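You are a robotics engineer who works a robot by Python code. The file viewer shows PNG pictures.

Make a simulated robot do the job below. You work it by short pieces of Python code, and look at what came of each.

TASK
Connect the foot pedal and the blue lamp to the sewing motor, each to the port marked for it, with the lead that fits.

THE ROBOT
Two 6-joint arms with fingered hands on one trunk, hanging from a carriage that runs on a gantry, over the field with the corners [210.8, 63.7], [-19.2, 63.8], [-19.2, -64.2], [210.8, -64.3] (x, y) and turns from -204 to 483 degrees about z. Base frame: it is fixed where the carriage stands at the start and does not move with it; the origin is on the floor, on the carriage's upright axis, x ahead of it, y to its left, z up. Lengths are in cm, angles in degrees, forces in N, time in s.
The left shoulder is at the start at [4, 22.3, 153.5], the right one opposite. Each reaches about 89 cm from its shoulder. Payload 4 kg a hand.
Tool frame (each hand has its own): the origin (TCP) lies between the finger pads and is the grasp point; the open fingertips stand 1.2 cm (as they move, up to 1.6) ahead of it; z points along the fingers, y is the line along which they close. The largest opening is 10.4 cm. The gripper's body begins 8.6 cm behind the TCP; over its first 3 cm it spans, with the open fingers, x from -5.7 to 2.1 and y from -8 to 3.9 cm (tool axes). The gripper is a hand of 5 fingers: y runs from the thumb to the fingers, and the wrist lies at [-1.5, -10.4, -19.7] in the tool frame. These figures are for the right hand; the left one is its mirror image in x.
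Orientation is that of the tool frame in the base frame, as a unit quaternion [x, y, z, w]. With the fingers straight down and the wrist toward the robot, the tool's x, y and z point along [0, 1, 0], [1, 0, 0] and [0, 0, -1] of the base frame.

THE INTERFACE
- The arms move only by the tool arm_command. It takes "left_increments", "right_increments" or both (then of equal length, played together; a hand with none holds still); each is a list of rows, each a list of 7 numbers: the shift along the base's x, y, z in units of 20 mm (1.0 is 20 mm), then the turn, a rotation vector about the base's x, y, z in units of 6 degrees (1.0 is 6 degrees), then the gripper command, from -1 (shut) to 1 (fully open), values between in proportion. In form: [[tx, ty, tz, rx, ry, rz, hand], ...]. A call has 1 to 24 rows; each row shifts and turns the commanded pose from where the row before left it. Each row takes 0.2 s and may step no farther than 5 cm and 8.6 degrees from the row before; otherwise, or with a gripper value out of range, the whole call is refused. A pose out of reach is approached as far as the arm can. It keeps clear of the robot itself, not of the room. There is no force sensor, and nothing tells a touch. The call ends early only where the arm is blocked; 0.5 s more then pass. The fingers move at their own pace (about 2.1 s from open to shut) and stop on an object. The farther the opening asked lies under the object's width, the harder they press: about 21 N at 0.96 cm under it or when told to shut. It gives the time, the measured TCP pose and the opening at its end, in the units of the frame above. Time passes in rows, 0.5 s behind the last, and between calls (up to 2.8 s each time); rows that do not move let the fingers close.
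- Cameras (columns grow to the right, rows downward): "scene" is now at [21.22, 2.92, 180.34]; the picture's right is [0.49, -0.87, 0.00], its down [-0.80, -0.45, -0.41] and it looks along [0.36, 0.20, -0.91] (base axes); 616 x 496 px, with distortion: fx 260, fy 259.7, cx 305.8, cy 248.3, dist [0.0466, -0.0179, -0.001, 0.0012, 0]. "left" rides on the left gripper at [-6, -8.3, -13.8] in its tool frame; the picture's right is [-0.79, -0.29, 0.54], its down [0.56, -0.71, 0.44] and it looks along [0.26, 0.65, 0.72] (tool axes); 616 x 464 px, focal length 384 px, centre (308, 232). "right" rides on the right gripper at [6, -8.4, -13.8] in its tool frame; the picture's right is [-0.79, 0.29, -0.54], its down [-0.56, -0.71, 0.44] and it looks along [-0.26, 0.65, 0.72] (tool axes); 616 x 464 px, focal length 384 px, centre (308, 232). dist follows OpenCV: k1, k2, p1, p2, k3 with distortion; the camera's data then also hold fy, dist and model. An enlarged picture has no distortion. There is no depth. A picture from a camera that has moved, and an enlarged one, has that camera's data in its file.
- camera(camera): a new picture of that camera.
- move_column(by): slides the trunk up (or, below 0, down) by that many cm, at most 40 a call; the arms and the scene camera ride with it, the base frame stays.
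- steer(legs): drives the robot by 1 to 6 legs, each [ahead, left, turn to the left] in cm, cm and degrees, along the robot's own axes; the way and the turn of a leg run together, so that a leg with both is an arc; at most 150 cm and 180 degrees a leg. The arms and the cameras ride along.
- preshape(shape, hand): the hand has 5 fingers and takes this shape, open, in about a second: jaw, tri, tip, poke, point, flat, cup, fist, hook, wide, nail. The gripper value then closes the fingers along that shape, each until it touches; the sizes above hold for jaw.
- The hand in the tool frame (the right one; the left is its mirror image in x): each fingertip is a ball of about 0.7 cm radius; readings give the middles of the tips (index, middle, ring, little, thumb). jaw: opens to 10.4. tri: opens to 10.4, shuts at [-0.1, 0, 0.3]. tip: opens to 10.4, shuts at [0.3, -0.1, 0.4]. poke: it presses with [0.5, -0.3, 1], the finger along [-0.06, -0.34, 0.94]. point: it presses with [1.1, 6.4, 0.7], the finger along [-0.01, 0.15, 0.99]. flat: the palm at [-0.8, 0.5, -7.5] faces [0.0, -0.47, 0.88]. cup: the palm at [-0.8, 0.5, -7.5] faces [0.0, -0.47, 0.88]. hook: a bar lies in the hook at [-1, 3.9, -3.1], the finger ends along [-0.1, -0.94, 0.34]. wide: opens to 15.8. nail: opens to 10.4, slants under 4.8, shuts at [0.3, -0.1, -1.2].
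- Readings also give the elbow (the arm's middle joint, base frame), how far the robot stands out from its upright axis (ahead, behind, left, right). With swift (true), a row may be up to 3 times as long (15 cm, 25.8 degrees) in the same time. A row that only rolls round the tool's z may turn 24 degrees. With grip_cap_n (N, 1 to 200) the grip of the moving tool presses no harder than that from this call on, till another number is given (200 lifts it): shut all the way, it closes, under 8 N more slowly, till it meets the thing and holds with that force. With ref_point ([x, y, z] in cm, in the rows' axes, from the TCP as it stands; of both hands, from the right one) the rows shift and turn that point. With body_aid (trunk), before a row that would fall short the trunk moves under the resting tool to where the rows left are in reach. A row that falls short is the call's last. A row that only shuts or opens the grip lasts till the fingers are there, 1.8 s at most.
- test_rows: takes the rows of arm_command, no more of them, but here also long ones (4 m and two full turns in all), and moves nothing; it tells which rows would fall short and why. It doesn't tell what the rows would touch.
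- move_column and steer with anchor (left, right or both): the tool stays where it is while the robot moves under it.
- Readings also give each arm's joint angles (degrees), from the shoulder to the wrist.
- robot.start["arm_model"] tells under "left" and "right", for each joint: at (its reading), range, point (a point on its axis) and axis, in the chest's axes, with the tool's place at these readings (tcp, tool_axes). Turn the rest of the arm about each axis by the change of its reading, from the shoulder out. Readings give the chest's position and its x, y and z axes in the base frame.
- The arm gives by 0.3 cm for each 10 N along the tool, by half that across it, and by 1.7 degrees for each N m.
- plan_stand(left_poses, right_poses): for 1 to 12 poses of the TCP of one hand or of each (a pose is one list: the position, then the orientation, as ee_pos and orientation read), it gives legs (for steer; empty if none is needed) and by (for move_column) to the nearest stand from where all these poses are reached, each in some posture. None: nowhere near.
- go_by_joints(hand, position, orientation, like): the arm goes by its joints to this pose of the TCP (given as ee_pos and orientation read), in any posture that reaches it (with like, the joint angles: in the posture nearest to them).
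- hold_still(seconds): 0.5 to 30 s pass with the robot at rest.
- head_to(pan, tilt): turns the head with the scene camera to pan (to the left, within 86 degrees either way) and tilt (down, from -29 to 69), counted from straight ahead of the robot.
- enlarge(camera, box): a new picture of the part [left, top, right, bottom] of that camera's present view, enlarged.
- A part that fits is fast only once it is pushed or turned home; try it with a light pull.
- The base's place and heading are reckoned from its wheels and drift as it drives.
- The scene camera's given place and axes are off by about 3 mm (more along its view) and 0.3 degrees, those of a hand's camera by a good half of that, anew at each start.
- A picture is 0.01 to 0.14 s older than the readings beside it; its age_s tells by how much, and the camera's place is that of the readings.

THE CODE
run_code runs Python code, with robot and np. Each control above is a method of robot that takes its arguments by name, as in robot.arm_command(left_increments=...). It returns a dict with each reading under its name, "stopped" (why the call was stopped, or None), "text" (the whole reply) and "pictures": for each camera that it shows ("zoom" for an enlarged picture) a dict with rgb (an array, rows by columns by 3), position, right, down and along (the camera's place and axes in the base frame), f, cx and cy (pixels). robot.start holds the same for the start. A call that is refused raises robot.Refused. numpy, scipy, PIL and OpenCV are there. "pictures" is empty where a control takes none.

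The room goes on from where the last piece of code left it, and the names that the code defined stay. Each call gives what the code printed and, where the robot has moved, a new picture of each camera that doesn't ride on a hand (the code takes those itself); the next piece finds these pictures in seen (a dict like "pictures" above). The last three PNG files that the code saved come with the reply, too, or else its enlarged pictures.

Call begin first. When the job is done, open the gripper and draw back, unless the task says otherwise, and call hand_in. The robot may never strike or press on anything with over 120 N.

Request:
begin()

```text
The code runs in /workdir/runs/start0.
clock: 0.0
left_ee_pos: [35.04, 47.81, 105.78]
left_orientation: [0.707, 0.707, 0.0, 0.0]
left_gripper_width: 10.36
left_shape: jaw
left_fingertips: [[-1.07, 5.87, 0.37], [0.98, 5.97, 0.34], [3.1, 5.91, 0.01], [5.45, 5.52, -1.85], [0.01, -5.95, 0.2]]
left_joint angles: [-39.3, 60.7, 0.0, 112.2, 23.5, -31.1, 39.6]
left_elbow: [-4.51, 52.38, 138.58]
right_ee_pos: [61.59, 9.19, 97.97]
right_orientation: [0.707, 0.707, 0.0, 0.0]
right_gripper_width: 10.35
right_shape: jaw
right_fingertips: [[1.08, 5.88, 0.27], [-1.02, 5.96, 0.38], [-3.1, 5.89, 0.03], [-5.46, 5.46, -1.74], [0.05, -5.89, 0.16]]
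right_joint angles: [51.5, -22.9, 0.0, 10.3, 137.2, 33.6, -136.3]
right_elbow: [30.84, -9.36, 136.4]
trunk travel left (down, up): [-70.8, 9.2]
robot x, y, heading: [0.1, -0.25, 0.1]
stands out: [69.2, 11.5, 60.0, 29.6]
chest position: [0.02, -0.02, 153.42]
chest axes: [[1.0, 0.0, 0.0], [0.0, 1.0, 0.0], [0.0, 0.0, 1.0]]
head pan, tilt: [29.3, 65.7]
at 0 s; pictures: scene
```

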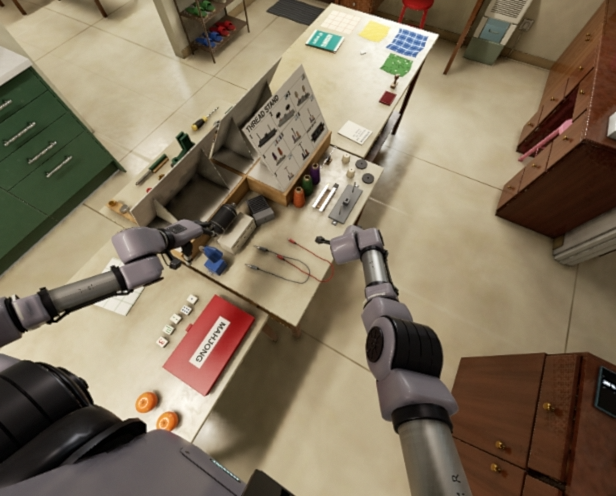

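```python
import json
print({k:(v if k not in('pictures',) else list(v)) for k,v in robot.start.items() if k!='text'})
r=robot.enlarge(camera='scene',box=[180,170,340,310])
from PIL import Image
z=r['pictures']['zoom']; print({k:v for k,v in z.items() if k!='rgb'}, z['rgb'].shape)
Image.fromarray(z['rgb']).save('z.png')
for c in ['left','right']:
    r=robot.camera(camera=c); Image.fromarray(r['pictures'][c]['rgb']).save(c+'.png')
```

```text
{'stopped': None, 'clock': 0.0, 'left_ee_pos': [35.04, 47.81, 105.78], 'left_orientation': [0.707, 0.707, 0.0, 0.0], 'left_gripper_width': 10.36, 'left_shape': 'jaw', 'left_fingertips': [[-1.07, 5.87, 0.37], [0.98, 5.97, 0.34], [3.1, 5.91, 0.01], [5.45, 5.52, -1.85], [0.01, -5.95, 0.2]], 'left_joint angles': [-39.3, 60.7, 0.0, 112.2, 23.5, -31.1, 39.6], 'left_elbow': [-4.51, 52.38, 138.58], 'right_ee_pos': [61.59, 9.19, 97.97], 'right_orientation': [0.707, 0.707, 0.0, 0.0], 'right_gripper_width': 10.35, 'right_shape': 'jaw', 'right_fingertips': [[1.08, 5.88, 0.27], [-1.02, 5.96, 0.38], [-3.1, 5.89, 0.03], [-5.46, 5.46, -1.74], [0.05, -5.89, 0.16]], 'right_joint angles': [51.5, -22.9, 0.0, 10.3, 137.2, 33.6, -136.3], 'right_elbow': [30.84, -9.36, 136.4], 'trunk travel left (down, up)': [-70.8, 9.2], 'robot x, y, heading': [0.1, -0.25, 0.1], 'stands out': [69.2, 11.5, 60.0, 29.6], 'chest position': [0.02, -0.02, 153.42], 'chest axes': [[1.0, 0.0, 0.0], [0.0, 1.0, 0.0], [0.0, 0.0, 1.0]], 'head pan, tilt': [29.3, 65.7], 'pictures': ['scene', 'right', 'left'], 'arm_model': {'left': {'at': [-39.34, 60.72, 0.0, 112.21, 23.46, -31.14, 39.63], 'range': [[-66.0, 170.0], [-23.0, 147.0], [0.0, 0.0], [2.0, 144.0], [-164.0, 164.0], [-115.0, 115.0], [-172.0, 172.0]], 'point': [[4.0, 15.23, 0.0], [4.0, 22.3, 0.0], [0.8, 31.3, -3.9], [-4.33, 52.31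, -14.93], [3.92, 51.5, -21.11], [24.61, 49.39, -28.03], [27.92, 49.39, -32.42]], 'axis': [[0.0, -1.0, 0.0], [0.7734, 0.0, -0.634], [0.0, 0.0, 0.0], [-0.553, -0.4891, -0.6745], [-0.8332, 0.3298, 0.4439], [-0.5093, -0.7702, -0.3839], [-0.6018, 0.0, 0.7986]], 'slides': [False, False, False, False, False, False, False], 'tcp': [35.05, 47.89, -47.75], 'tool_axes': [[0.0, 1.0, 0.0001], [1.0, 0.0, 0.0], [0.0, 0.0001, -1.0]]}, 'right': {'at': [51.53, -22.88, 0.0, 10.32, 137.21, 33.64, -136.34], 'range': [[-66.0, 170.0], [-23.0, 147.0], [0.0, 0.0], [2.0, 144.0], [-164.0, 164.0], [-115.0, 115.0], [-172.0, 172.0]], 'point': [[4.0, -15.24, 0.0], [4.0, -22.3, 0.0], [11.45, -18.29, -5.92], [30.71, -8.92, -17.35], [37.36, -4.93, -24.18], [51.15, 7.63, -35.68], [54.46, 7.63, -40.08]], 'axis': [[0.0, -1.0, 0.0], [-0.6222, 0.0, -0.7829], [0.0, 0.0, 0.0], [0.3044, -0.9213, -0.2419], [0.8211, 0.3825, -0.4237], [-0.5514, 0.7234, -0.4154], [0.6018, 0.0001, -0.7986]], 'slides': [False, False, False, False, False, False, False], 'tcp': [61.6, 9.13, -55.41], 'tool_axes': [[0.0, 1.0, 0.0001], [1.0, 0.0, 0.0], [0.0, 0.0001, -1.0]]}}}
{'position': array([ 21.22,   2.92, 180.34]), 'right': array([ 0.4887, -0.8725,  0.    ]), 'down': array([-0.7952, -0.4454, -0.4113]), 'along': array([ 0.3589,  0.201 , -0.9115]), 'f': 932.5, 'cx': 470.4, 'cy': 279.4, 'age_s': 0.113} (500, 616, 3)
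at 0 s; pictures: z.png, left.png, right.png
```

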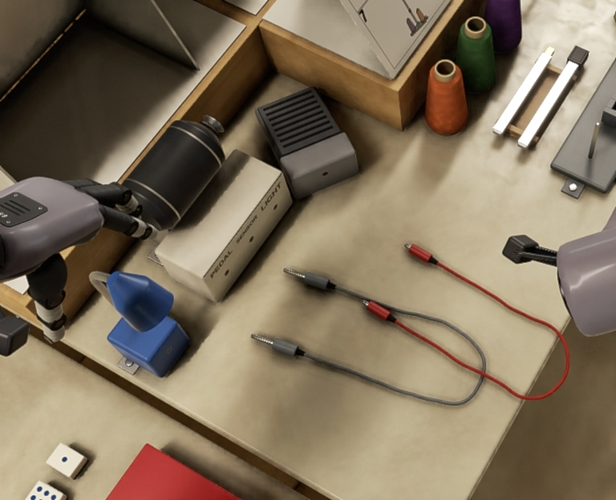

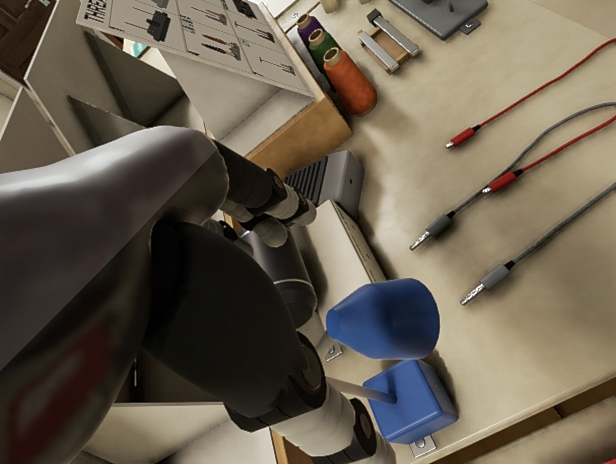

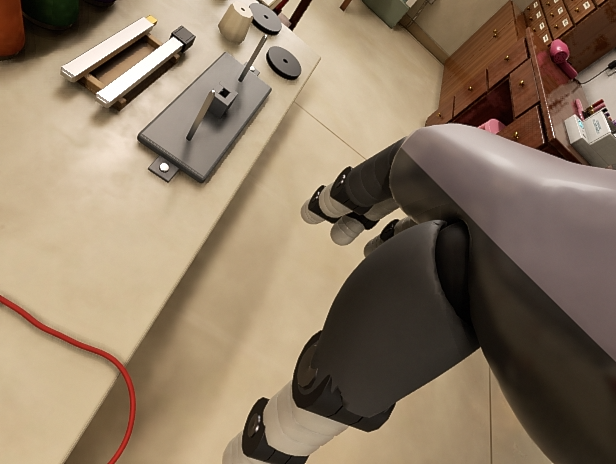

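```python
import cv2
from scipy.spatial.transform import Rotation as Rot
np.set_printoptions(precision=2,suppress=True,linewidth=150)
def ray(p,u,v):
    if 'dist' in p and p.get('dist') is not None:
        K=np.array([[p['f'],0,p['cx']],[0,p.get('fy',p['f']),p['cy']],[0,0,1]])
        x,y=cv2.undistortPoints(np.array([[[u,v]]],float),K,np.array(p['dist'],float))[0,0]
    else:
        x=(u-p['cx'])/p['f']; y=(v-p['cy'])/p['f']
    d=np.array(p['along'])+x*np.array(p['right'])+y*np.array(p['down'])
    return np.array(p['position'],float), d/np.linalg.norm(d)
def onz(p,u,v,z):
    o,d=ray(p,u,v); return o+d*(z-o[2])/d[2]
def tri(*obs):
    A=np.zeros((3,3));b=np.zeros(3);rs=[]
    for p,u,v in obs:
        o,d=ray(p,u,v);M=np.eye(3)-np.outer(d,d);A+=M;b+=M@o;rs.append((o,M))
    X=np.linalg.solve(A,b)
    return X,np.array([np.linalg.norm(M@(X-o)) for o,M in rs])
def proj(p,X):
    d=np.array(X)-p['position']; z=d@p['along']
    return np.array([p['cx']+p['f']*(d@p['right'])/z, p['cy']+p['f']*(d@p['down'])/z])
def save(p,n): Image.fromarray(p['rgb']).save(n+'.png')
def cam(c,n=None):
    p=robot.camera(camera=c)['pictures'][c]
    if n: save(p,n)
    return p
def zoom(c,box,n=None):
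    p=robot.enlarge(camera=c,box=[int(round(b)) for b in box])['pictures']['zoom']
    if n: save(p,n)
    return p
S0=z
L0=cam('left');R0=cam('right')
print({k:v for k,v in L0.items() if k!='rgb'})
print({k:v for k,v in robot.start['pictures']['scene'].items() if k!='rgb'})
for a,b in [((405,246),(448,146)),((284,269),(411,248)),((251,336),(462,302)),((363,302),(484,191)),((324,174),(351,181)),((445,69),(332,55))]:
    print(tri((S0,*a),(L0,*b)))
a=zoom('scene',[195,185,285,275],'a')
b=zoom('left',[380,100,560,320],'b')
```

```text
{'position': array([ 26.67,  41.92, 119.67]), 'right': array([-0.29, -0.79, -0.54]), 'down': array([-0.71,  0.56, -0.44]), 'along': array([ 0.65,  0.26, -0.72]), 'f': 384.4, 'cx': 308.0, 'cy': 232.0, 'age_s': 0.122}
{'position': array([ 21.22,   2.92, 180.34]), 'right': array([ 0.49, -0.87,  0.  ]), 'down': array([-0.8 , -0.45, -0.41]), 'along': array([ 0.36,  0.2 , -0.91]), 'f': 260.0, 'cx': 305.8, 'cy': 248.3, 'fy': 259.7, 'dist': array([ 0.05, -0.02, -0.  ,  0.  ,  0.  ]), 'model': 'radial', 'age_s': 0.113}
(array([60.98, 34.24, 79.52]), array([0.07, 0.07]))
(array([51.12, 45.03, 79.87]), array([0.03, 0.03]))
(array([42.23, 43.52, 80.25]), array([0.11, 0.11]))
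(array([52.26, 34.74, 79.67]), array([0.09, 0.09]))
(array([63.29, 46.82, 82.47]), array([0.04, 0.04]))
(array([79.74, 39.16, 89.06]), array([0.02, 0.02]))
at 0 s; pictures: a.png, b.png
```

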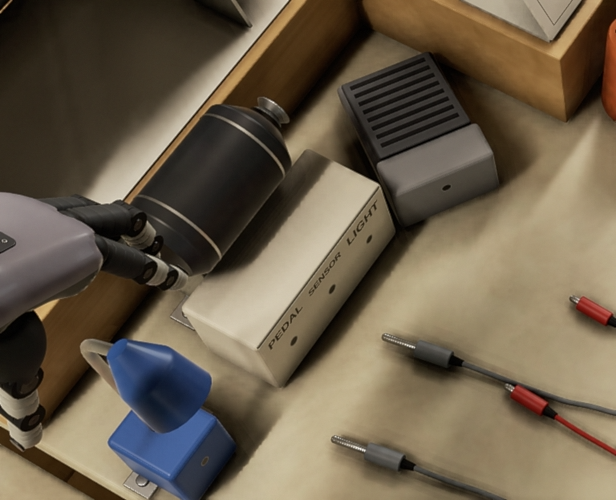

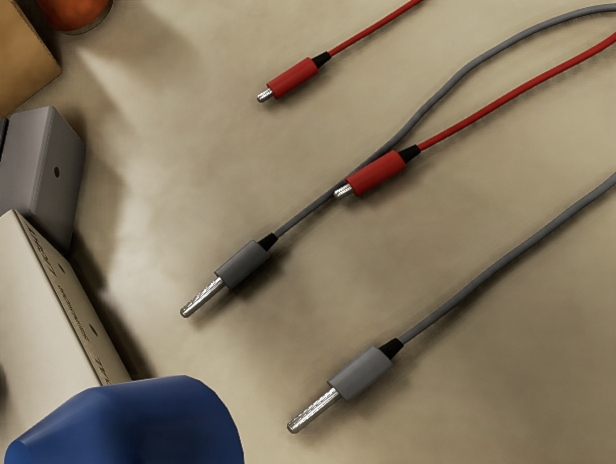

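```python
ims=[]
for pan,tilt in [(-70,50),(0,40),(75,50)]:
    r=robot.head_to(pan=pan,tilt=tilt)
    p=cam('scene'); ims.append(p); print(p['position'])
    save(p,'s%d'%len(ims))
r=robot.head_to(pan=45,tilt=62)
print(r['text'])
```

```text
[ 18.62  -7.23 182.21]
[ 24.51   0.01 183.65]
[ 18.01   7.43 182.22]
clock: 7.2
left_ee_pos: [35.04, 47.81, 105.78]
left_orientation: [0.707, 0.707, 0.0, 0.0]
left_gripper_width: 10.36
left_shape: jaw
left_fingertips: [[-1.07, 5.87, 0.37], [0.98, 5.97, 0.34], [3.1, 5.91, 0.01], [5.45, 5.52, -1.85], [0.01, -5.95, 0.2]]
left_joint angles: [-39.3, 60.7, 0.0, 112.2, 23.5, -31.1, 39.6]
left_elbow: [-4.51, 52.38, 138.58]
right_ee_pos: [61.59, 9.19, 97.97]
right_orientation: [0.707, 0.707, 0.0, 0.0]
right_gripper_width: 10.35
right_shape: jaw
right_fingertips: [[1.08, 5.88, 0.27], [-1.02, 5.96, 0.38], [-3.1, 5.89, 0.03], [-5.46, 5.46, -1.74], [0.05, -5.89, 0.16]]
right_joint angles: [51.5, -22.9, 0.0, 10.3, 137.2, 33.6, -136.3]
right_elbow: [30.84, -9.36, 136.4]
trunk travel left (down, up): [-70.8, 9.2]
robot x, y, heading: [0.1, -0.25, 0.1]
stands out: [69.2, 11.5, 60.0, 29.6]
chest position: [0.02, -0.02, 153.42]
chest axes: [[1.0, 0.0, 0.0], [0.0, 1.0, 0.0], [0.0, 0.0, 1.0]]
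head pan, tilt: [45.0, 61.9]
at 7 s; pictures: scene, s1.png, s2.png, s3.png
```

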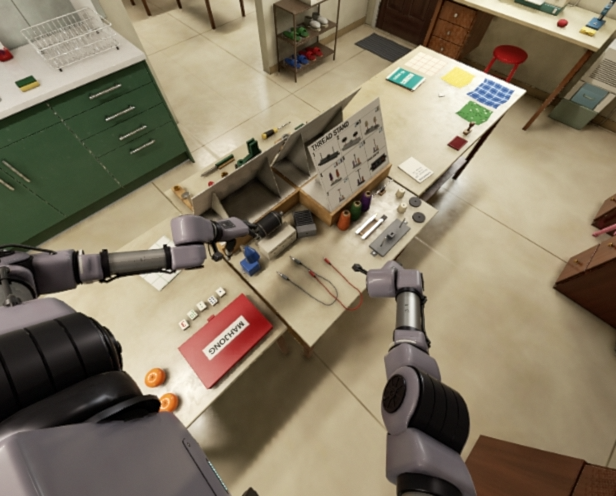

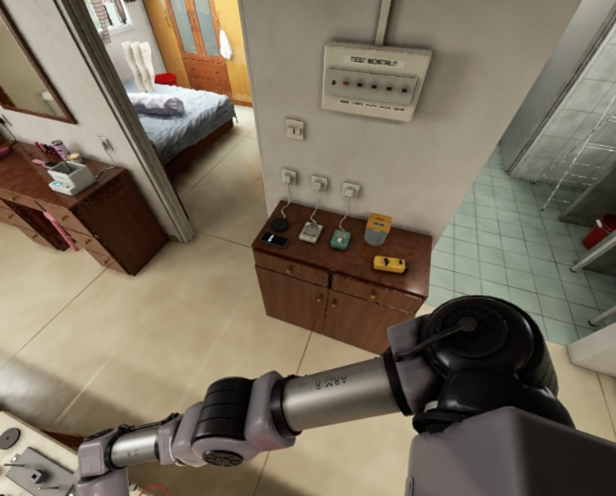

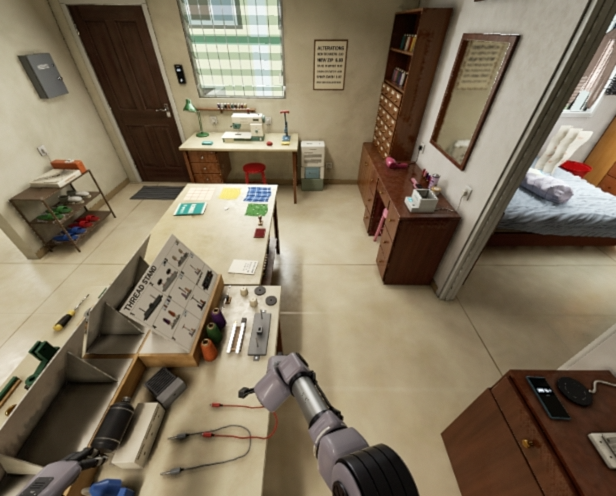

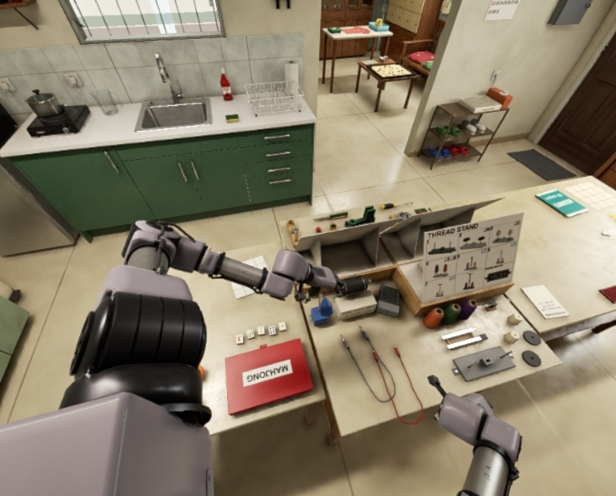

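```python
def projd(p,X):
    X=np.asarray(X,float); d=X-p['position']; z=d@p['along']; x=(d@p['right'])/z; y=(d@p['down'])/z
    if p.get('dist') is not None:
        k1,k2,p1,p2,k3=p['dist']; r2=x*x+y*y; k=1+k1*r2+k2*r2**2+k3*r2**3
        x,y=x*k+2*p1*x*y+p2*(r2+2*x*x), y*k+p1*(r2+2*y*y)+2*p2*x*y
    return np.stack([p['cx']+p['f']*x,p['cy']+p.get('fy',p['f'])*y],-1)
def topmap(p,x0,x1,y0,y1,z,s,n=None,grid=5):
    xs=np.arange(x0,x1,1/s);ys=np.arange(y1,y0,-1/s);X,Y=np.meshgrid(xs,ys)
    uv=projd(p,np.stack([X,Y,np.full_like(X,z)],-1)).astype(np.float32)
    im=cv2.remap(p['rgb'],uv[...,0],uv[...,1],cv2.INTER_CUBIC)
    if grid:
        ov=im.copy()
        for x in np.arange(np.ceil(x0/grid)*grid,x1,grid):
            cv2.line(ov,(int(round((x-x0)*s)),0),(int(round((x-x0)*s)),im.shape[0]),(0,255,255),1); cv2.putText(im,'%g'%x,(int((x-x0)*s)+2,12),0,0.4,(255,255,0),1); cv2.putText(ov,'%g'%x,(int((x-x0)*s)+2,12),0,0.4,(255,255,0),1)
        for y in np.arange(np.ceil(y0/grid)*grid,y1,grid):
            cv2.line(ov,(0,int(round((y1-y)*s))),(im.shape[1],int(round((y1-y)*s))),(0,255,255),1); cv2.putText(im,'%g'%y,(2,int((y1-y)*s)-2),0,0.4,(255,255,0),1); cv2.putText(ov,'%g'%y,(2,int((y1-y)*s)-2),0,0.4,(255,255,0),1)
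        im=cv2.addWeighted(im,0.75,ov,0.25,0)
    if n: Image.fromarray(im).save(n+'.png')
    return im
p=zoom('scene',[220,200,380,350],'a')
topmap(p,20,85,5,70,79.2,12,'m')
AM=robot.start['arm_model']
def fk(h,q,pts=False):
    m=AM[h]; R=np.eye(3); t=np.zeros(3); P=[]
    for i in range(7):
        a=np.array(m['axis'][i]); pt=np.array(m['point'][i])
        P.append(R@pt+t)
        if np.linalg.norm(a)<0.5: continue
        Ri=Rot.from_rotvec(a/np.linalg.norm(a)*np.radians(q[i]-m['at'][i])).as_matrix()
        t=t+R@(pt-Ri@pt); R=R@Ri
    T=R@np.array(m['tcp'])+t; RR=R@np.array(m['tool_axes']).T
    return (T,RR,np.array(P)) if pts else (T,RR)
from scipy.optimize import least_squares
IDX=[0,1,3,4,5,6]
def ik(h,pos,R,chest,head,q0):
    Rc=Rot.from_euler('z',head,degrees=True).as_matrix()
    pl=Rc.T@(np.array(pos)-chest); Rl=Rc.T@R
    rg=np.array(AM[h]['range'])[IDX]
    def f(x):
        q=np.zeros(7);q[IDX]=x;T,RR=fk(h,q)
        return np.r_[T-pl,20*Rot.from_matrix(RR@Rl.T).as_rotvec()]
    s=least_squares(f,np.clip(np.array(q0,float)[IDX],rg[:,0]+.1,rg[:,1]-.1),bounds=(rg[:,0],rg[:,1]))
    q=np.zeros(7);q[IDX]=s.x
    return q,np.linalg.norm(s.fun)
print(fk('left',AM['left']['at']))
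```

```text
(array([ 35.05,  47.89, -47.75]), array([[ 0.,  1.,  0.],
       [ 1.,  0.,  0.],
       [ 0.,  0., -1.]]))
at 7 s; pictures: a.png, m.png
```

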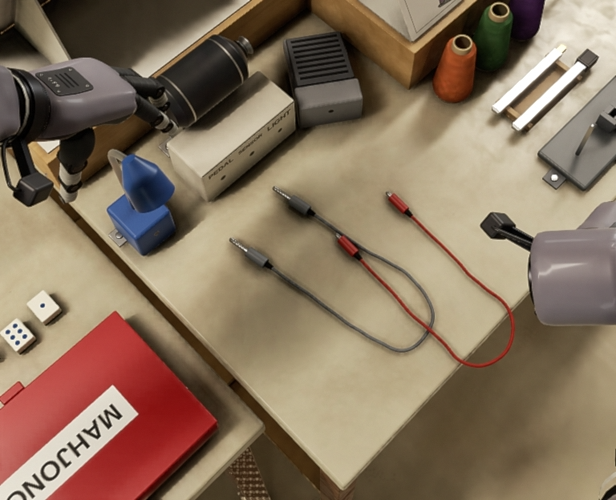

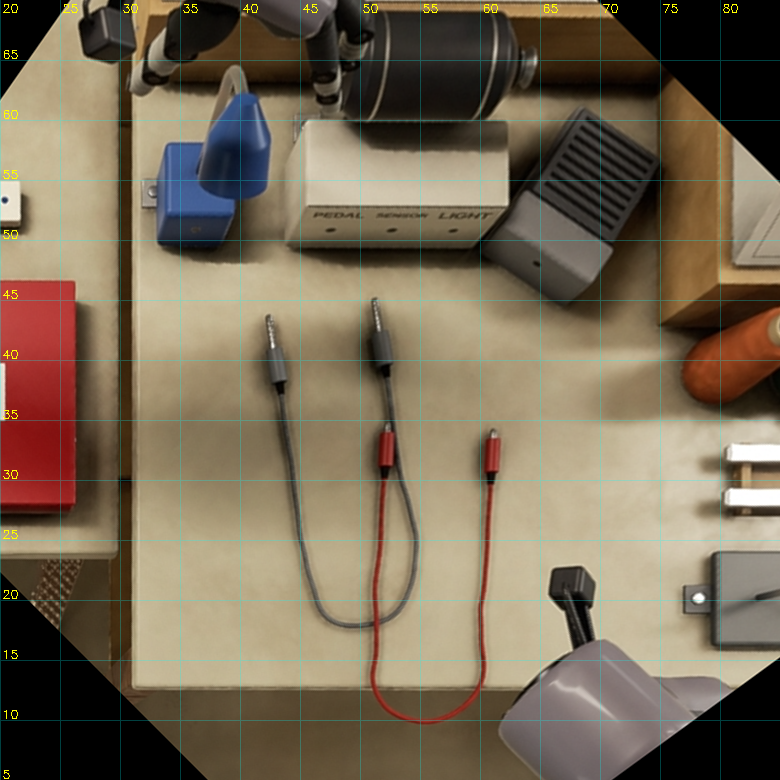

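```python
RD=np.array([[0,1,0],[1,0,0],[0,0,-1.]]).T
def Rz(a): return Rot.from_euler('z',a,degrees=True).as_matrix()
def Rx(a): return Rot.from_euler('x',a,degrees=True).as_matrix()
def Ry(a): return Rot.from_euler('y',a,degrees=True).as_matrix()
def RT(yaw=0,tilt=0,roll=0): return Rz(yaw)@Ry(roll)@Rx(tilt)@RD   # tilt>0: fingers point toward +y
print(RT(0,30))
poses=[((35.5,47,82.5),RT(0,0)),((35.5,47,82.5),RT(0,30)),((62,44,82.5),RT(-33,0)),((62,44,82.5),RT(-33,30)),((61,31,80),RT(0,0)),((61,31,80),RT(0,30)),((43,39,80),RT(8,25)),((56,47,82.5),RT(0,25)),((45,35,95),RT(0,25))]
rg=np.array(AM['right']['range'])[IDX]
res=[]
for head in [15,30,45,60,75]:
  for cx,cy in [(5,10),(10,0),(15,-5),(20,0),(25,-10),(35,-10),(15,10)]:
    for cz in [135,148]:
        mm=[];qs=[]
        for pos,R in poses:
            best=-99;bq=None
            for q0 in ([30,10,0,70,0,0,0],[30,10,0,70,130,40,-130]):
                q,e=ik('right',pos,R,np.array([cx,cy,cz]),head,q0)
                m=min((q[IDX]-rg[:,0]).min(),(rg[:,1]-q[IDX]).min()) if e<0.1 else -e
                if m>best: best=m;bq=q
            mm.append(best);qs.append(bq)
        res.append((min(mm),head,cx,cy,cz,np.array(qs)))
res.sort(key=lambda r:-r[0])
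for r_ in res[:12]: print(r_[:5])
print(res[0][5])
```

```text
[[ 0.    1.    0.  ]
 [ 0.87  0.    0.5 ]
 [ 0.5   0.   -0.87]]
(np.float64(9.761798816138626), 75, 5, 10, 135)
(np.float64(8.288538234264337), 75, 5, 10, 148)
(np.float64(3.3200390868076717), 75, 10, 0, 135)
(np.float64(2.082192562396095), 75, 15, 10, 148)
(np.float64(-1.2846688221917273), 75, 15, -5, 135)
(np.float64(-1.7646427970156549), 75, 20, 0, 148)
(np.float64(-2.2326873263457183), 60, 5, 10, 135)
(np.float64(-2.7997851858917566), 60, 5, 10, 148)
(np.float64(-3.1212086461437893), 75, 15, 10, 135)
(np.float64(-3.4483494251160085), 75, 10, 0, 148)
(np.float64(-4.401611901041738), 60, 15, 10, 148)
(np.float64(-4.851172018053956), 60, 10, 0, 135)
[[   1.1   -13.24    0.    102.39  131.46   90.09 -112.08]
 [ -14.45   -9.46    0.    111.43  140.24   60.99  -91.87]
 [  21.19    9.54    0.     63.08  -26.95  -93.82  104.18]
 [   4.23    8.21    0.     78.32  -38.07  -72.51  127.12]
 [ -12.98   19.93    0.     95.91  -17.56  -76.28   84.08]
 [ -28.79   26.53    0.     96.42  -24.16  -41.91  118.94]
 [ -21.23   -7.68    0.    101.43  -40.68  -47.69   89.6 ]
 [  -1.71    7.05    0.     88.66  -28.19  -58.6    94.39]
 [ -22.21  -11.25    0.    131.49  -37.23  -73.38   75.16]]
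at 7 s; pictures: none, as the robot has not moved
```

```python
import time
t=time.time()
res=[]
for head in [60,75,90,105]:
  for cx,cy in [(-5,10),(-5,25),(5,0),(5,15),(15,-8),(15,5),(25,-10),(25,0),(35,-10)]:
    for cz in [130,145]:
        mm=[];qs=[];q0=[10,10,0,90,-30,-60,95]
        for pos,R in poses:
            q,e=ik('right',pos,R,np.array([cx,cy,cz]),head,q0)
            m=min((q[IDX]-rg[:,0]).min(),(rg[:,1]-q[IDX]).min()) if e<0.1 else -e
            mm.append(m);qs.append(q)
        res.append((round(float(min(mm)),1),head,cx,cy,cz,np.array(qs)))
res.sort(key=lambda r:-r[0])
for r_ in res[:25]: print(r_[:5])
print(res[0][5],time.time()-t)
```

```text
(13.0, 105, 15, -8, 145)
(9.8, 90, 5, 0, 130)
(8.5, 75, -5, 10, 130)
(8.3, 60, -5, 25, 145)
(4.5, 90, 15, 5, 145)
(4.0, 75, 5, 15, 145)
(3.4, 105, 15, -8, 130)
(2.3, 105, 15, 5, 145)
(1.2, 90, 15, -8, 130)
(0.0, 105, 5, 0, 145)
(-0.3, 105, 25, -10, 145)
(-0.4, 60, -5, 25, 130)
(-0.4, 105, 25, -10, 130)
(-0.5, 90, 5, 15, 145)
(-0.6, 90, -5, 10, 145)
(-0.6, 105, 25, 0, 145)
(-0.7, 90, 5, 0, 145)
(-0.8, 105, 15, 5, 130)
(-1.2, 75, 5, 0, 130)
(-1.5, 60, -5, 10, 130)
(-1.6, 75, -5, 25, 145)
(-2.1, 75, -5, 10, 145)
(-2.1, 105, 5, 0, 130)
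(-2.6, 90, 5, 15, 130)
(-2.7, 90, 15, -8, 145)
[[ 23.83  -3.61   0.    40.91 -39.16 -80.13 119.12]
 [  7.19  -5.13   0.    55.08 -58.75 -60.74 145.26]
 [ 34.34  20.62   0.    15.   -14.14 -72.97 129.56]
 [ 10.25  16.89   0.    46.59 -30.86 -69.64 157.96]
 [-12.51  21.25   0.    73.72 -14.97 -73.03 113.55]
 [-24.72  20.15   0.    72.52 -39.79 -45.89 153.37]
 [ -8.51   1.72   0.    69.58 -49.68 -54.14 133.89]
 [  2.82  16.04   0.    58.66 -32.63 -54.79 131.83]
 [-18.11   1.25   0.   107.48 -41.67 -79.98 118.04]] 49.95177602767944
at 7 s; pictures: none, as the robot has not moved
```

```python
ST={}
def upd(r):
    global ST
    ST=r
    if r.get('stopped'): print('STOPPED',r['stopped'])
    return r
def pose(h,r=None):
    r=r or ST
    return np.array(r[h+'_ee_pos'],float),Rot.from_quat(r[h+'_orientation']).as_matrix()
GR={'left':1.0,'right':1.0}
def grip(h,g,n=1,**k):
    GR[h]=g
    return upd(robot.arm_command(**{h+'_increments':[[0,0,0,0,0,0,g]]*n},**k))
ims=[]
for sh in ['tri','tip','nail']:
    upd(robot.preshape(shape=sh,hand='right'))
    for g in [-0.4,-0.75,-1]:
        grip('right',g,2)
        print(sh,g,ST['right_gripper_width'],ST['right_fingertips'],ST['right_ee_pos'])
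        if g==-0.75: ims.append(cam('right')['rgb'])
    grip('right',0)
Image.fromarray(np.hstack(ims)).save('a.png')
print(ST['text'])
```

```text
tri -0.4 3.11 [[0.75, 2.2, 0.44], [-1.11, 2.22, 0.5], [-2.58, -0.65, -5.65], [-4.19, -1.0, -6.27], [-0.03, -2.38, 0.3]] [61.59, 9.19, 97.97]
tri -0.75 1.42 [[0.72, 1.35, 0.42], [-1.03, 1.41, 0.4], [-2.57, -0.71, -5.47], [-4.15, -0.99, -6.17], [-0.02, -1.38, 0.26]] [61.59, 9.19, 97.97]
tri -1 0.0 [[0.65, 0.36, 0.43], [-1.02, 0.13, 0.34], [-2.6, -0.7, -5.7], [-4.17, -1.0, -6.3], [0.01, -0.52, 0.23]] [61.59, 9.19, 97.97]
tip -0.4 3.02 [[0.71, 2.04, 0.37], [-0.99, -0.41, -4.68], [-2.63, -0.63, -5.49], [-4.22, -1.05, -6.2], [-0.08, -2.42, 0.38]] [61.59, 9.19, 97.97]
tip -0.75 1.41 [[0.73, 1.39, 0.47], [-0.99, -0.41, -4.68], [-2.63, -0.63, -5.49], [-4.24, -1.02, -6.15], [0.03, -1.33, 0.28]] [61.59, 9.19, 97.97]
tip -1 0.0 [[0.5, -0.94, -0.16], [-1.02, -0.32, -5.09], [-2.55, -0.7, -6.01], [-4.24, -1.03, -6.56], [-0.43, 0.48, -0.24]] [61.59, 9.19, 97.97]
nail -0.4 3.11 [[0.86, 2.09, -1.25], [-1.01, -0.39, -4.72], [-2.61, -0.72, -5.45], [-4.18, -1.01, -6.2], [0.07, -2.37, -1.29]] [61.59, 9.19, 97.97]
nail -0.75 1.29 [[0.66, 1.32, -1.22], [-1.01, -0.39, -4.72], [-2.61, -0.72, -5.45], [-4.18, -1.01, -6.2], [0.09, -1.4, -1.32]] [61.59, 9.19, 97.97]
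nail -1 0.0 [[0.63, 0.14, -1.25], [-0.99, -0.37, -5.02], [-2.62, -0.73, -5.78], [-4.13, -0.96, -6.4], [-0.06, -0.51, -1.4]] [61.59, 9.19, 97.97]
clock: 28.0
left_ee_pos: [35.04, 47.81, 105.78]
left_orientation: [0.707, 0.707, 0.0, 0.0]
left_gripper_width: 10.36
left_shape: jaw
left_fingertips: [[-1.07, 5.87, 0.37], [0.98, 5.97, 0.34], [3.1, 5.91, 0.01], [5.45, 5.52, -1.85], [0.01, -5.95, 0.2]]
left_joint angles: [-39.3, 60.7, 0.0, 112.2, 23.5, -31.1, 39.6]
left_elbow: [-4.51, 52.38, 138.58]
right_ee_pos: [61.59, 9.19, 97.97]
right_orientation: [0.707, 0.707, 0.0, 0.0]
right_gripper_width: 5.2
right_shape: nail
right_fingertips: [[0.88, 3.2, -0.95], [-0.99, -0.37, -4.61], [-2.59, -0.66, -5.54], [-4.22, -1.01, -6.22], [0.08, -3.41, -1.04]]
right_joint angles: [51.5, -22.9, 0.0, 10.3, 137.2, 33.6, -136.3]
right_elbow: [30.84, -9.36, 136.4]
right joints allow a turn about the tool's z of: [0.0, -10.0]
trunk travel left (down, up): [-70.8, 9.2]
robot x, y, heading: [0.1, -0.25, 0.1]
stands out: [68.3, 11.5, 60.0, 29.6]
chest position: [0.02, -0.02, 153.42]
chest axes: [[1.0, 0.0, 0.0], [0.0, 1.0, 0.0], [0.0, 0.0, 1.0]]
head pan, tilt: [45.0, 61.9]
at 28 s; pictures: scene, a.png
```

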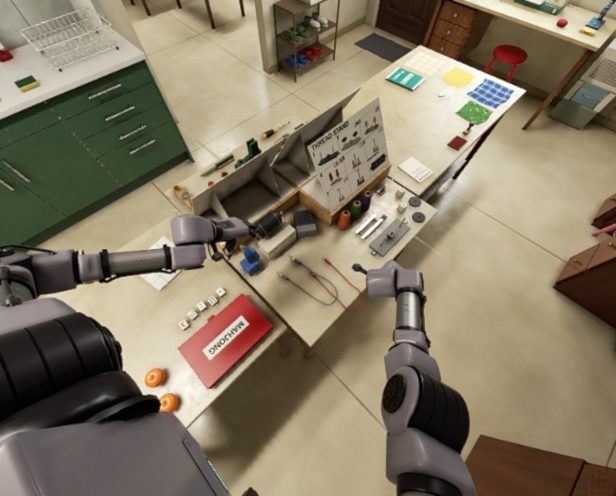

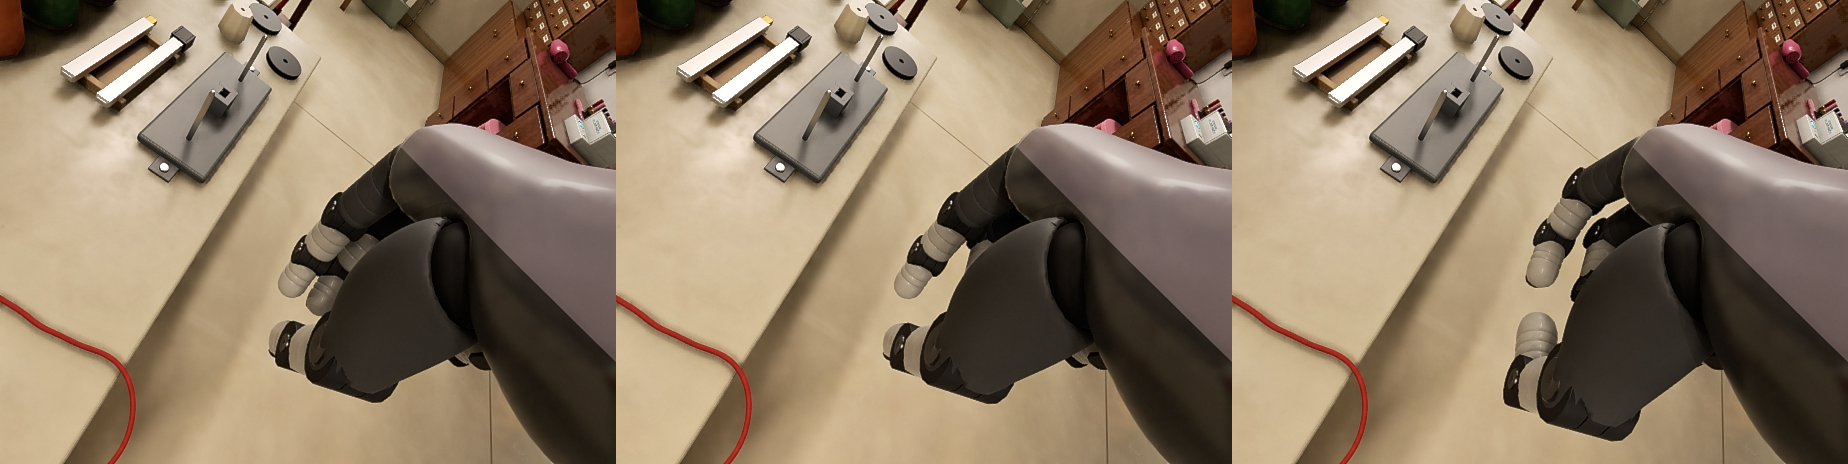

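```python
def rows_for(dp,drv,g,step=3.0,rstep=6.0,nmin=1):
    n=int(max(nmin,np.ceil(np.linalg.norm(dp)/step-1e-9),np.ceil(np.linalg.norm(drv)/rstep-1e-9)))
    return [list(map(float,np.r_[np.array(dp)/n/2,np.array(drv)/n/6,g]))]*n
def rel(h,dp=(0,0,0),drv=(0,0,0),g=None,step=3.0,rstep=6.0,**k):
    if g is not None: GR[h]=g
    rows=rows_for(np.array(dp,float),np.array(drv,float),GR[h],step,rstep)
    for i in range(0,len(rows),24):
        r=upd(robot.arm_command(**{h+'_increments':rows[i:i+24]},**k))
        if r.get('stopped'): break
    return r
def delta(h,pos,R):
    p0,R0=pose(h)
    if R is None: R=R0
    return np.array(pos,float)-p0, Rot.from_matrix(R@R0.T).as_rotvec(degrees=True)
def test(h,pos,R=None):
    dp,drv=delta(h,pos,R)
    rows=rows_for(dp,drv,GR[h],max(3,np.linalg.norm(dp)/23),max(6,np.linalg.norm(drv)/23))
    return robot.test_rows(**{h+'_increments':rows})['text']
def goto(h,pos,R=None,g=None,step=3.0,rstep=6.0,quiet=False,**k):
    dp,drv=delta(h,pos,R)
    r=rel(h,dp,drv,g,step,rstep,**k)
    dp,drv=delta(h,pos,R)
    if not quiet: print(h,'at',pose(h)[0],'err',dp,drv,'q',ST[h+'_joint angles'])
    return r
def quat(R): return [float(x) for x in Rot.from_matrix(R).as_quat()]
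def gbj(h,pos,R,like=None):
    k={} if like is None else {'like':[float(x) for x in like]}
    r=upd(robot.go_by_joints(hand=h,position=[float(x) for x in pos],orientation=quat(R),**k))
    print(h,'at',pose(h)[0],'err',*delta(h,pos,R),'q',ST[h+'_joint angles'])
    return r
print(test('left',(35,47.8,118)))
goto('left',(35,47.8,118))
goto('left',(35,30,120))
print(test('right',(50,-5,108)))
goto('right',(50,-5,108))
q,e=ik('right',(42,-28,115),RT(-50,15),np.array([0,0,153.4]),0,[10,10,0,90,-30,-60,95]);print(q,e)
```

```text
left hand would fall short: row 1, 2, 3, 4, 5 (row 1: the arm can't take that pose from this posture; short by 0.5 cm and 0.0 degrees; the last pose is in reach with the trunk moved by -45.0 cm; with body_aid the robot looks for a place from which the rows are in reach)
left fingertips at the last pose, as now bent (base frame): [[40.8, 46.8, 117.7], [40.9, 48.9, 117.6], [40.9, 51.0, 118.0], [40.5, 53.4, 119.8], [29.1, 47.9, 117.8]]
left at [ 35.07  47.82 108.04] err [-0.07 -0.02  9.96] [0. 0. 0.] q [-53.6, 79.7, 0.0, 110.3, -1.6, -20.3, 81.2]
left at [ 35.16  47.46 108.13] err [ -0.16 -17.46  11.87] [0. 0. 0.] q [-53.5, 79.6, 0.0, 111.3, -1.1, -21.3, 80.9]
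right hand would fall short: row 1, 2, 3, 4, 5, 6, 7 (row 1: joint 2, 3 at its end (1 is at the shoulder); short by 2.5 cm and 0.0 degrees; no clear posture reaches the last pose from here; it does with the tool turned by [21.0, 21.0, 0.0] degrees about the base axes; with body_aid the robot looks for a place from which the rows are in reach)
right fingertips at the last pose, as now bent (base frame): [[53.2, -4.2, 109.0], [49.6, -6.1, 112.8], [49.3, -7.7, 113.6], [49.0, -9.3, 114.3], [46.6, -5.1, 109.1]]
right at [61.32  8.75 98.27] err [-11.32 -13.75   9.73] [0. 0. 0.] q [56.4, -23.0, 0.0, 1.7, 134.1, 30.8, -130.4]
[ -5.55 -12.31   0.   125.98 -28.5  -82.52  43.84] 1.1923083564476133e-13
at 30 s; pictures: scene
```

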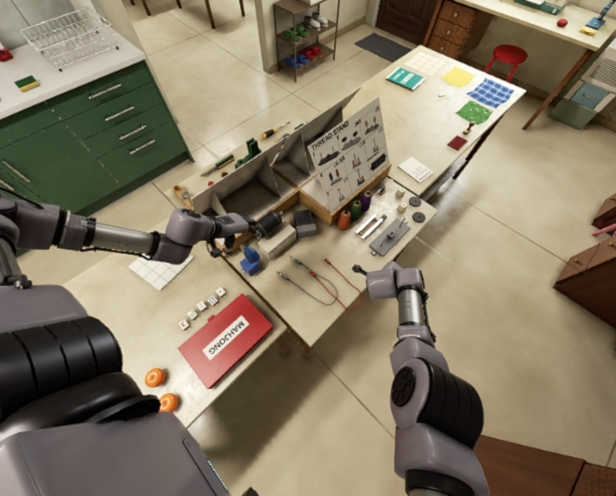

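```python
upd(robot.move_column(by=8))
print(ST['text'])
def chest(): return np.array(ST['chest position'],float), float(np.degrees(np.arctan2(ST['chest axes'][0][1],ST['chest axes'][0][0])))
def ikw(h,pos,R,q0=None):
    c,hd=chest()
    return ik(h,pos,R,c,hd,ST[h+'_joint angles'] if q0 is None else q0)
def fkw(h,q):
    c,hd=chest(); T,R,P=fk(h,q,True); Rc=Rz(hd)
    return c+Rc@T,Rc@R,c+P@Rc.T
for h,pos,R,q0 in [('left',(45,25,120),RT(0,0),[0,10,0,100,0,-60,0]),('left',(45,25,120),Ry(-25)@RT(0,0),[0,10,0,100,0,-60,0]),('right',(48,-32,118),RT(-50,15),[10,10,0,90,-30,-60,95])]:
    q,e=ikw(h,pos,R,q0);print(h,q,e)
    qa=np.array(ST[h+'_joint angles'])
    print(np.array([fkw(h,qa+(q-qa)*s)[0] for s in np.linspace(0,1,7)]))
```

```text
clock: 31.7
left_ee_pos: [35.31, 47.57, 116.31]
left_orientation: [0.705, 0.709, -0.002, 0.001]
left_gripper_width: 10.34
left_shape: jaw
left_fingertips: [[-1.07, 5.87, 0.37], [0.98, 5.97, 0.34], [3.1, 5.91, 0.01], [5.45, 5.52, -1.85], [0.01, -5.95, 0.2]]
left_joint angles: [-53.0, 78.9, 0.0, 111.4, 0.1, -21.4, 79.0]
left_elbow: [0.5, 56.24, 155.19]
right_ee_pos: [61.2, 8.69, 106.4]
right_orientation: [0.707, 0.707, 0.0, 0.0]
right_gripper_width: 5.19
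right_shape: nail
right_fingertips: [[0.88, 3.2, -0.95], [-0.99, -0.37, -4.61], [-2.59, -0.66, -5.54], [-4.22, -1.01, -6.22], [0.08, -3.41, -1.04]]
right_joint angles: [55.9, -22.9, 0.0, 2.4, 134.3, 30.9, -130.9]
right_elbow: [31.89, -8.68, 146.38]
trunk travel left (down, up): [-78.8, 1.2]
robot x, y, heading: [0.1, -0.25, 0.1]
stands out: [68.0, 9.4, 63.1, 29.6]
chest position: [-0.02, -0.08, 161.64]
chest axes: [[1.0, 0.0, 0.0], [0.0, 1.0, 0.0], [0.0, 0.0, 1.0]]
head pan, tilt: [45.0, 61.9]
left [ -0.94  -5.29   0.   120.53  -4.21 -82.5   -2.71] 1.6088909775968395e-14
[[ 35.11  47.38 116.33]
 [ 36.04  49.16 116.59]
 [ 36.73  48.75 116.18]
 [ 37.81  45.92 115.53]
 [ 39.66  40.74 115.4 ]
 [ 42.22  33.56 116.65]
 [ 45.    25.   120.  ]]
left [-16.77  -5.64   0.   123.46  -1.56 -44.65  -4.42] 8.407866958453054e-13
[[ 35.11  47.38 116.33]
 [ 34.84  46.56 115.77]
 [ 35.3   44.28 115.13]
 [ 36.64  40.73 114.83]
 [ 38.83  36.14 115.31]
 [ 41.72  30.79 116.93]
 [ 45.    25.   120.  ]]
right [ -0.27  -0.14   0.   109.76 -19.97 -75.11  54.14] 3.0844887524809964e-14
[[ 61.29   8.68 106.38]
 [ 70.55   5.82 109.94]
 [ 72.67   2.76 113.66]
 [ 69.45  -1.6  114.28]
 [ 63.65  -9.13 112.82]
 [ 56.61 -19.98 113.02]
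 [ 48.   -32.   118.  ]]
at 32 s; pictures: scene
```

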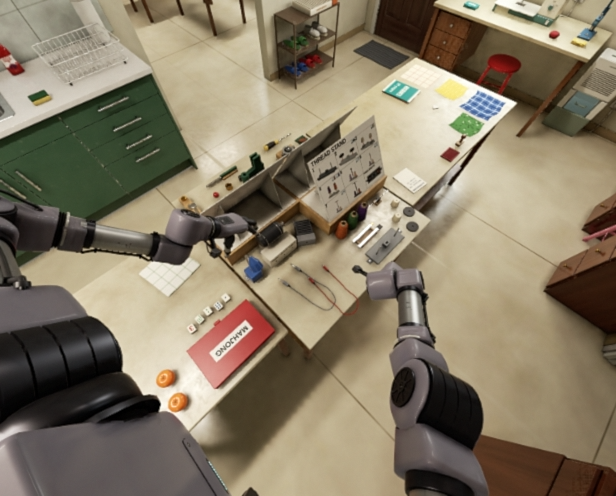

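```python
gbj('right',(48,-32,122),RT(-50,15),like=[0,0,0,110,-20,-75,54])
gbj('left',(45,25,124),Ry(-25)@RT(0,0),like=[-10,-5,0,120,0,-45,-4])
print(ST['text'])
```

```text
right at [ 48.02 -31.96 122.  ] err [-0.02 -0.04  0.  ] [ 0.09  0.33 -0.09] q [2.1, 0.0, 0.0, 115.4, -19.3, -82.4, 51.5]
left at [ 44.92  25.05 124.02] err [ 0.08 -0.05 -0.02] [ 0.02 -0.17 -0.08] q [-14.6, -6.8, 0.0, 130.0, -1.9, -53.3, -5.5]
clock: 39.2
left_ee_pos: [44.92, 25.05, 124.02]
left_orientation: [0.69, 0.691, 0.152, 0.152]
left_gripper_width: 10.34
left_shape: jaw
left_fingertips: [[-1.07, 5.87, 0.37], [0.98, 5.97, 0.34], [3.1, 5.91, 0.01], [5.45, 5.52, -1.85], [0.01, -5.95, 0.2]]
left_joint angles: [-14.6, -6.8, 0.0, 130.0, -1.9, -53.3, -5.5]
left_elbow: [-1.58, 18.13, 127.7]
right_ee_pos: [48.03, -31.93, 121.95]
right_orientation: [0.931, 0.34, 0.124, -0.045]
right_gripper_width: 5.19
right_shape: nail
right_fingertips: [[0.88, 3.2, -0.95], [-0.99, -0.37, -4.61], [-2.59, -0.66, -5.54], [-4.22, -1.01, -6.22], [0.08, -3.41, -1.04]]
right_joint angles: [2.1, 0.1, 0.0, 115.3, -19.1, -82.3, 51.4]
right_elbow: [8.1, -22.42, 127.34]
trunk travel left (down, up): [-78.8, 1.2]
robot x, y, heading: [0.1, -0.25, 0.1]
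stands out: [53.0, 9.4, 31.3, 39.1]
chest position: [0.08, -0.03, 161.46]
chest axes: [[1.0, 0.0, 0.0], [0.0, 1.0, 0.0001], [0.0, -0.0001, 1.0]]
head pan, tilt: [45.0, 61.9]
at 39 s; pictures: scene
```

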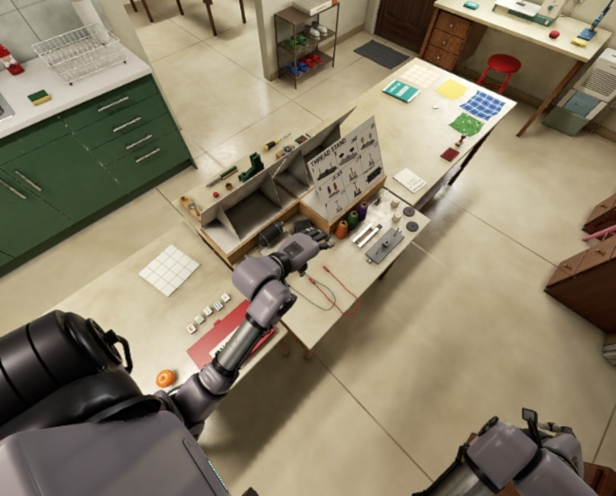

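```python
def drive_to(x,y,hd,**k):
    c,h0=chest()
    d=Rz(-h0)@np.array([x-c[0],y-c[1],0])
    legs=[]
    if np.linalg.norm(d)>0.3: legs.append([float(d[0]),float(d[1]),0.0])
    if abs(hd-h0)>0.3: legs.append([0.0,0.0,float(hd-h0)])
    r=upd(robot.steer(legs=legs,**k)); print(chest(),ST['robot x, y, heading'])
    return r
drive_to(22,-12,90)
upd(robot.head_to(pan=-25,tilt=62))
print(ST['text'])
```

```text
(array([ 21.69, -12.  , 161.47]), 88.48728908069026) [21.87, -12.21, 88.6]
clock: 46.6
left_ee_pos: [-2.04, 33.61, 123.88]
left_orientation: [0.013, 0.976, 0.215, 0.003]
left_gripper_width: 10.34
left_shape: jaw
left_fingertips: [[-1.07, 5.87, 0.37], [0.98, 5.97, 0.34], [3.1, 5.91, 0.01], [5.45, 5.52, -1.85], [0.01, -5.95, 0.2]]
left_joint angles: [-14.7, -6.7, 0.0, 130.0, -1.8, -53.3, -5.4]
left_elbow: [3.26, -13.18, 127.78]
right_ee_pos: [55.02, 35.13, 121.99]
right_orientation: [0.429, 0.894, 0.059, -0.118]
right_gripper_width: 5.19
right_shape: nail
right_fingertips: [[0.88, 3.2, -0.95], [-0.99, -0.37, -4.61], [-2.59, -0.66, -5.54], [-4.22, -1.01, -6.22], [0.08, -3.41, -1.04]]
right_joint angles: [2.1, 0.1, 0.0, 115.3, -19.1, -82.3, 51.4]
right_elbow: [44.28, -4.21, 127.44]
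trunk travel left (down, up): [-78.8, 1.2]
robot x, y, heading: [21.86, -12.21, 88.6]
stands out: [53.0, 9.4, 31.3, 39.1]
chest position: [21.68, -12.0, 161.47]
chest axes: [[0.0263, 0.9997, 0.0], [-0.9997, 0.0263, 0.0], [0.0, 0.0, 1.0]]
head pan, tilt: [-25.1, 61.9]
at 47 s; pictures: scene
```

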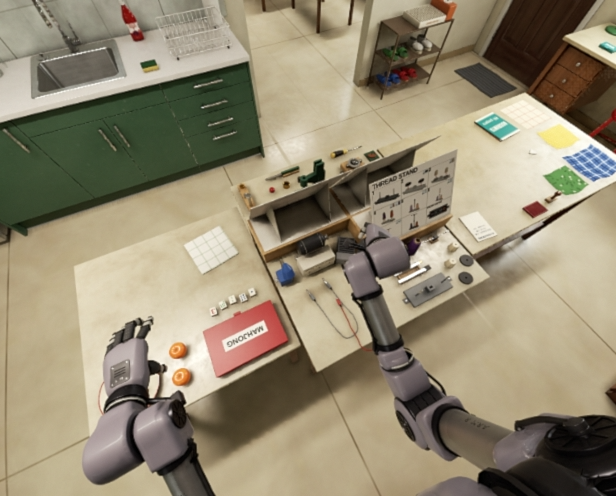

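```python
def RN(yaw=0,pitch=0,roll=0): return Rz(yaw)@Rx(pitch)@Ry(roll)@Rz(90)@RD
def path_ok(h,pos,R=None,verbose=True):
    t=test(h,pos,R)
    ok='fall short' not in t
    if not ok and verbose: print(t)
    return ok
def go(h,pos,R=None,**k):
    if not path_ok(h,pos,R): raise RuntimeError('path not ok')
    return goto(h,pos,R,**k)
upd(robot.move_column(by=-18))
print(pose('right')[0])
grip('right',-0.6)
go('right',(58,33,100),RN(0,20))
go('right',(58,35,89),RN(0,20))
V1=cam('right','a')
```

```text
[ 55.02  35.15 104.01]
right at [58.15 32.96 99.91] err [-0.15  0.04  0.09] [-0.15  0.13 -0.09] q [-16.6, 22.1, 0.0, 116.7, 10.9, -42.0, 12.1]
right at [57.77 34.8  89.02] err [ 0.23  0.2  -0.02] [ 0.19 -0.3  -0.29] q [-10.5, 13.7, 0.0, 95.0, 14.7, -27.6, -1.0]
at 55 s; pictures: scene, a.png
```

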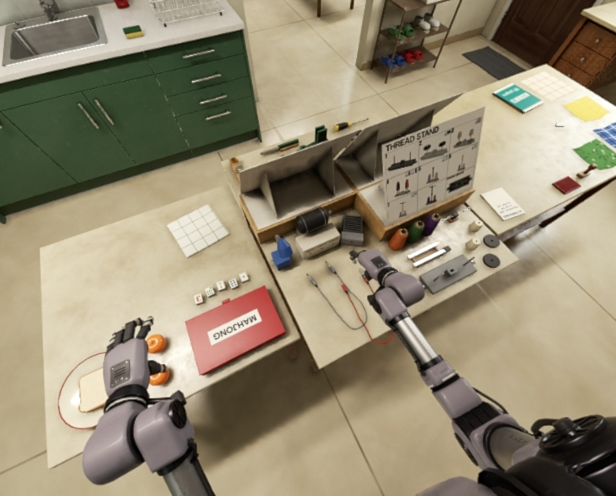

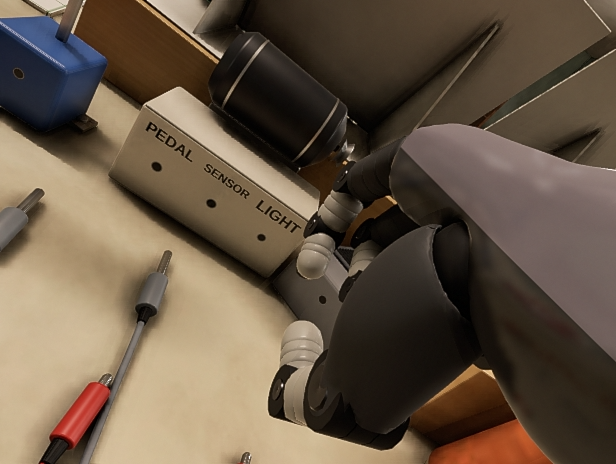

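```python
def zc(c,u,v,w=104,n=None):
    W,H=(616,496) if c=='scene' else (616,464)
    h=w*H/W
    u=min(max(u,w/2),W-w/2); v=min(max(v,h/2),H-h/2)
    return zoom(c,[u-w/2,v-h/2,u+w/2,v+h/2],n)
def mosaic(ps,n,cols=2):
    ims=[p['rgb'] if isinstance(p,dict) else p for p in ps]
    H=max(i.shape[0] for i in ims);W=max(i.shape[1] for i in ims)
    rows=(len(ims)+cols-1)//cols
    M=np.zeros((rows*H,cols*W,3),np.uint8)
    for k,i in enumerate(ims): M[(k//cols)*H:(k//cols)*H+i.shape[0],(k%cols)*W:(k%cols)*W+i.shape[1]]=i
    Image.fromarray(M).save(n+'.png')
Z=[zc('right',*uv) for uv in [(18,73),(180,180),(260,235),(320,298)]]
mosaic(Z,'a')
Z2=[zc('right',*uv) for uv in [(155,285),(85,410)]]
mosaic(Z2,'b')
print([(z['f'],z['cx'],z['cy'],z['rgb'].shape) for z in Z])
```

```text
[(2276.7, 1824.3, 1173.8, (464, 616, 3)), (2276.7, 1066.2, 540.0, (464, 616, 3)), (2276.7, 592.3, 214.2, (464, 616, 3)), (2276.7, 236.9, -158.9, (464, 616, 3))]
at 55 s; pictures: a.png, b.png
```

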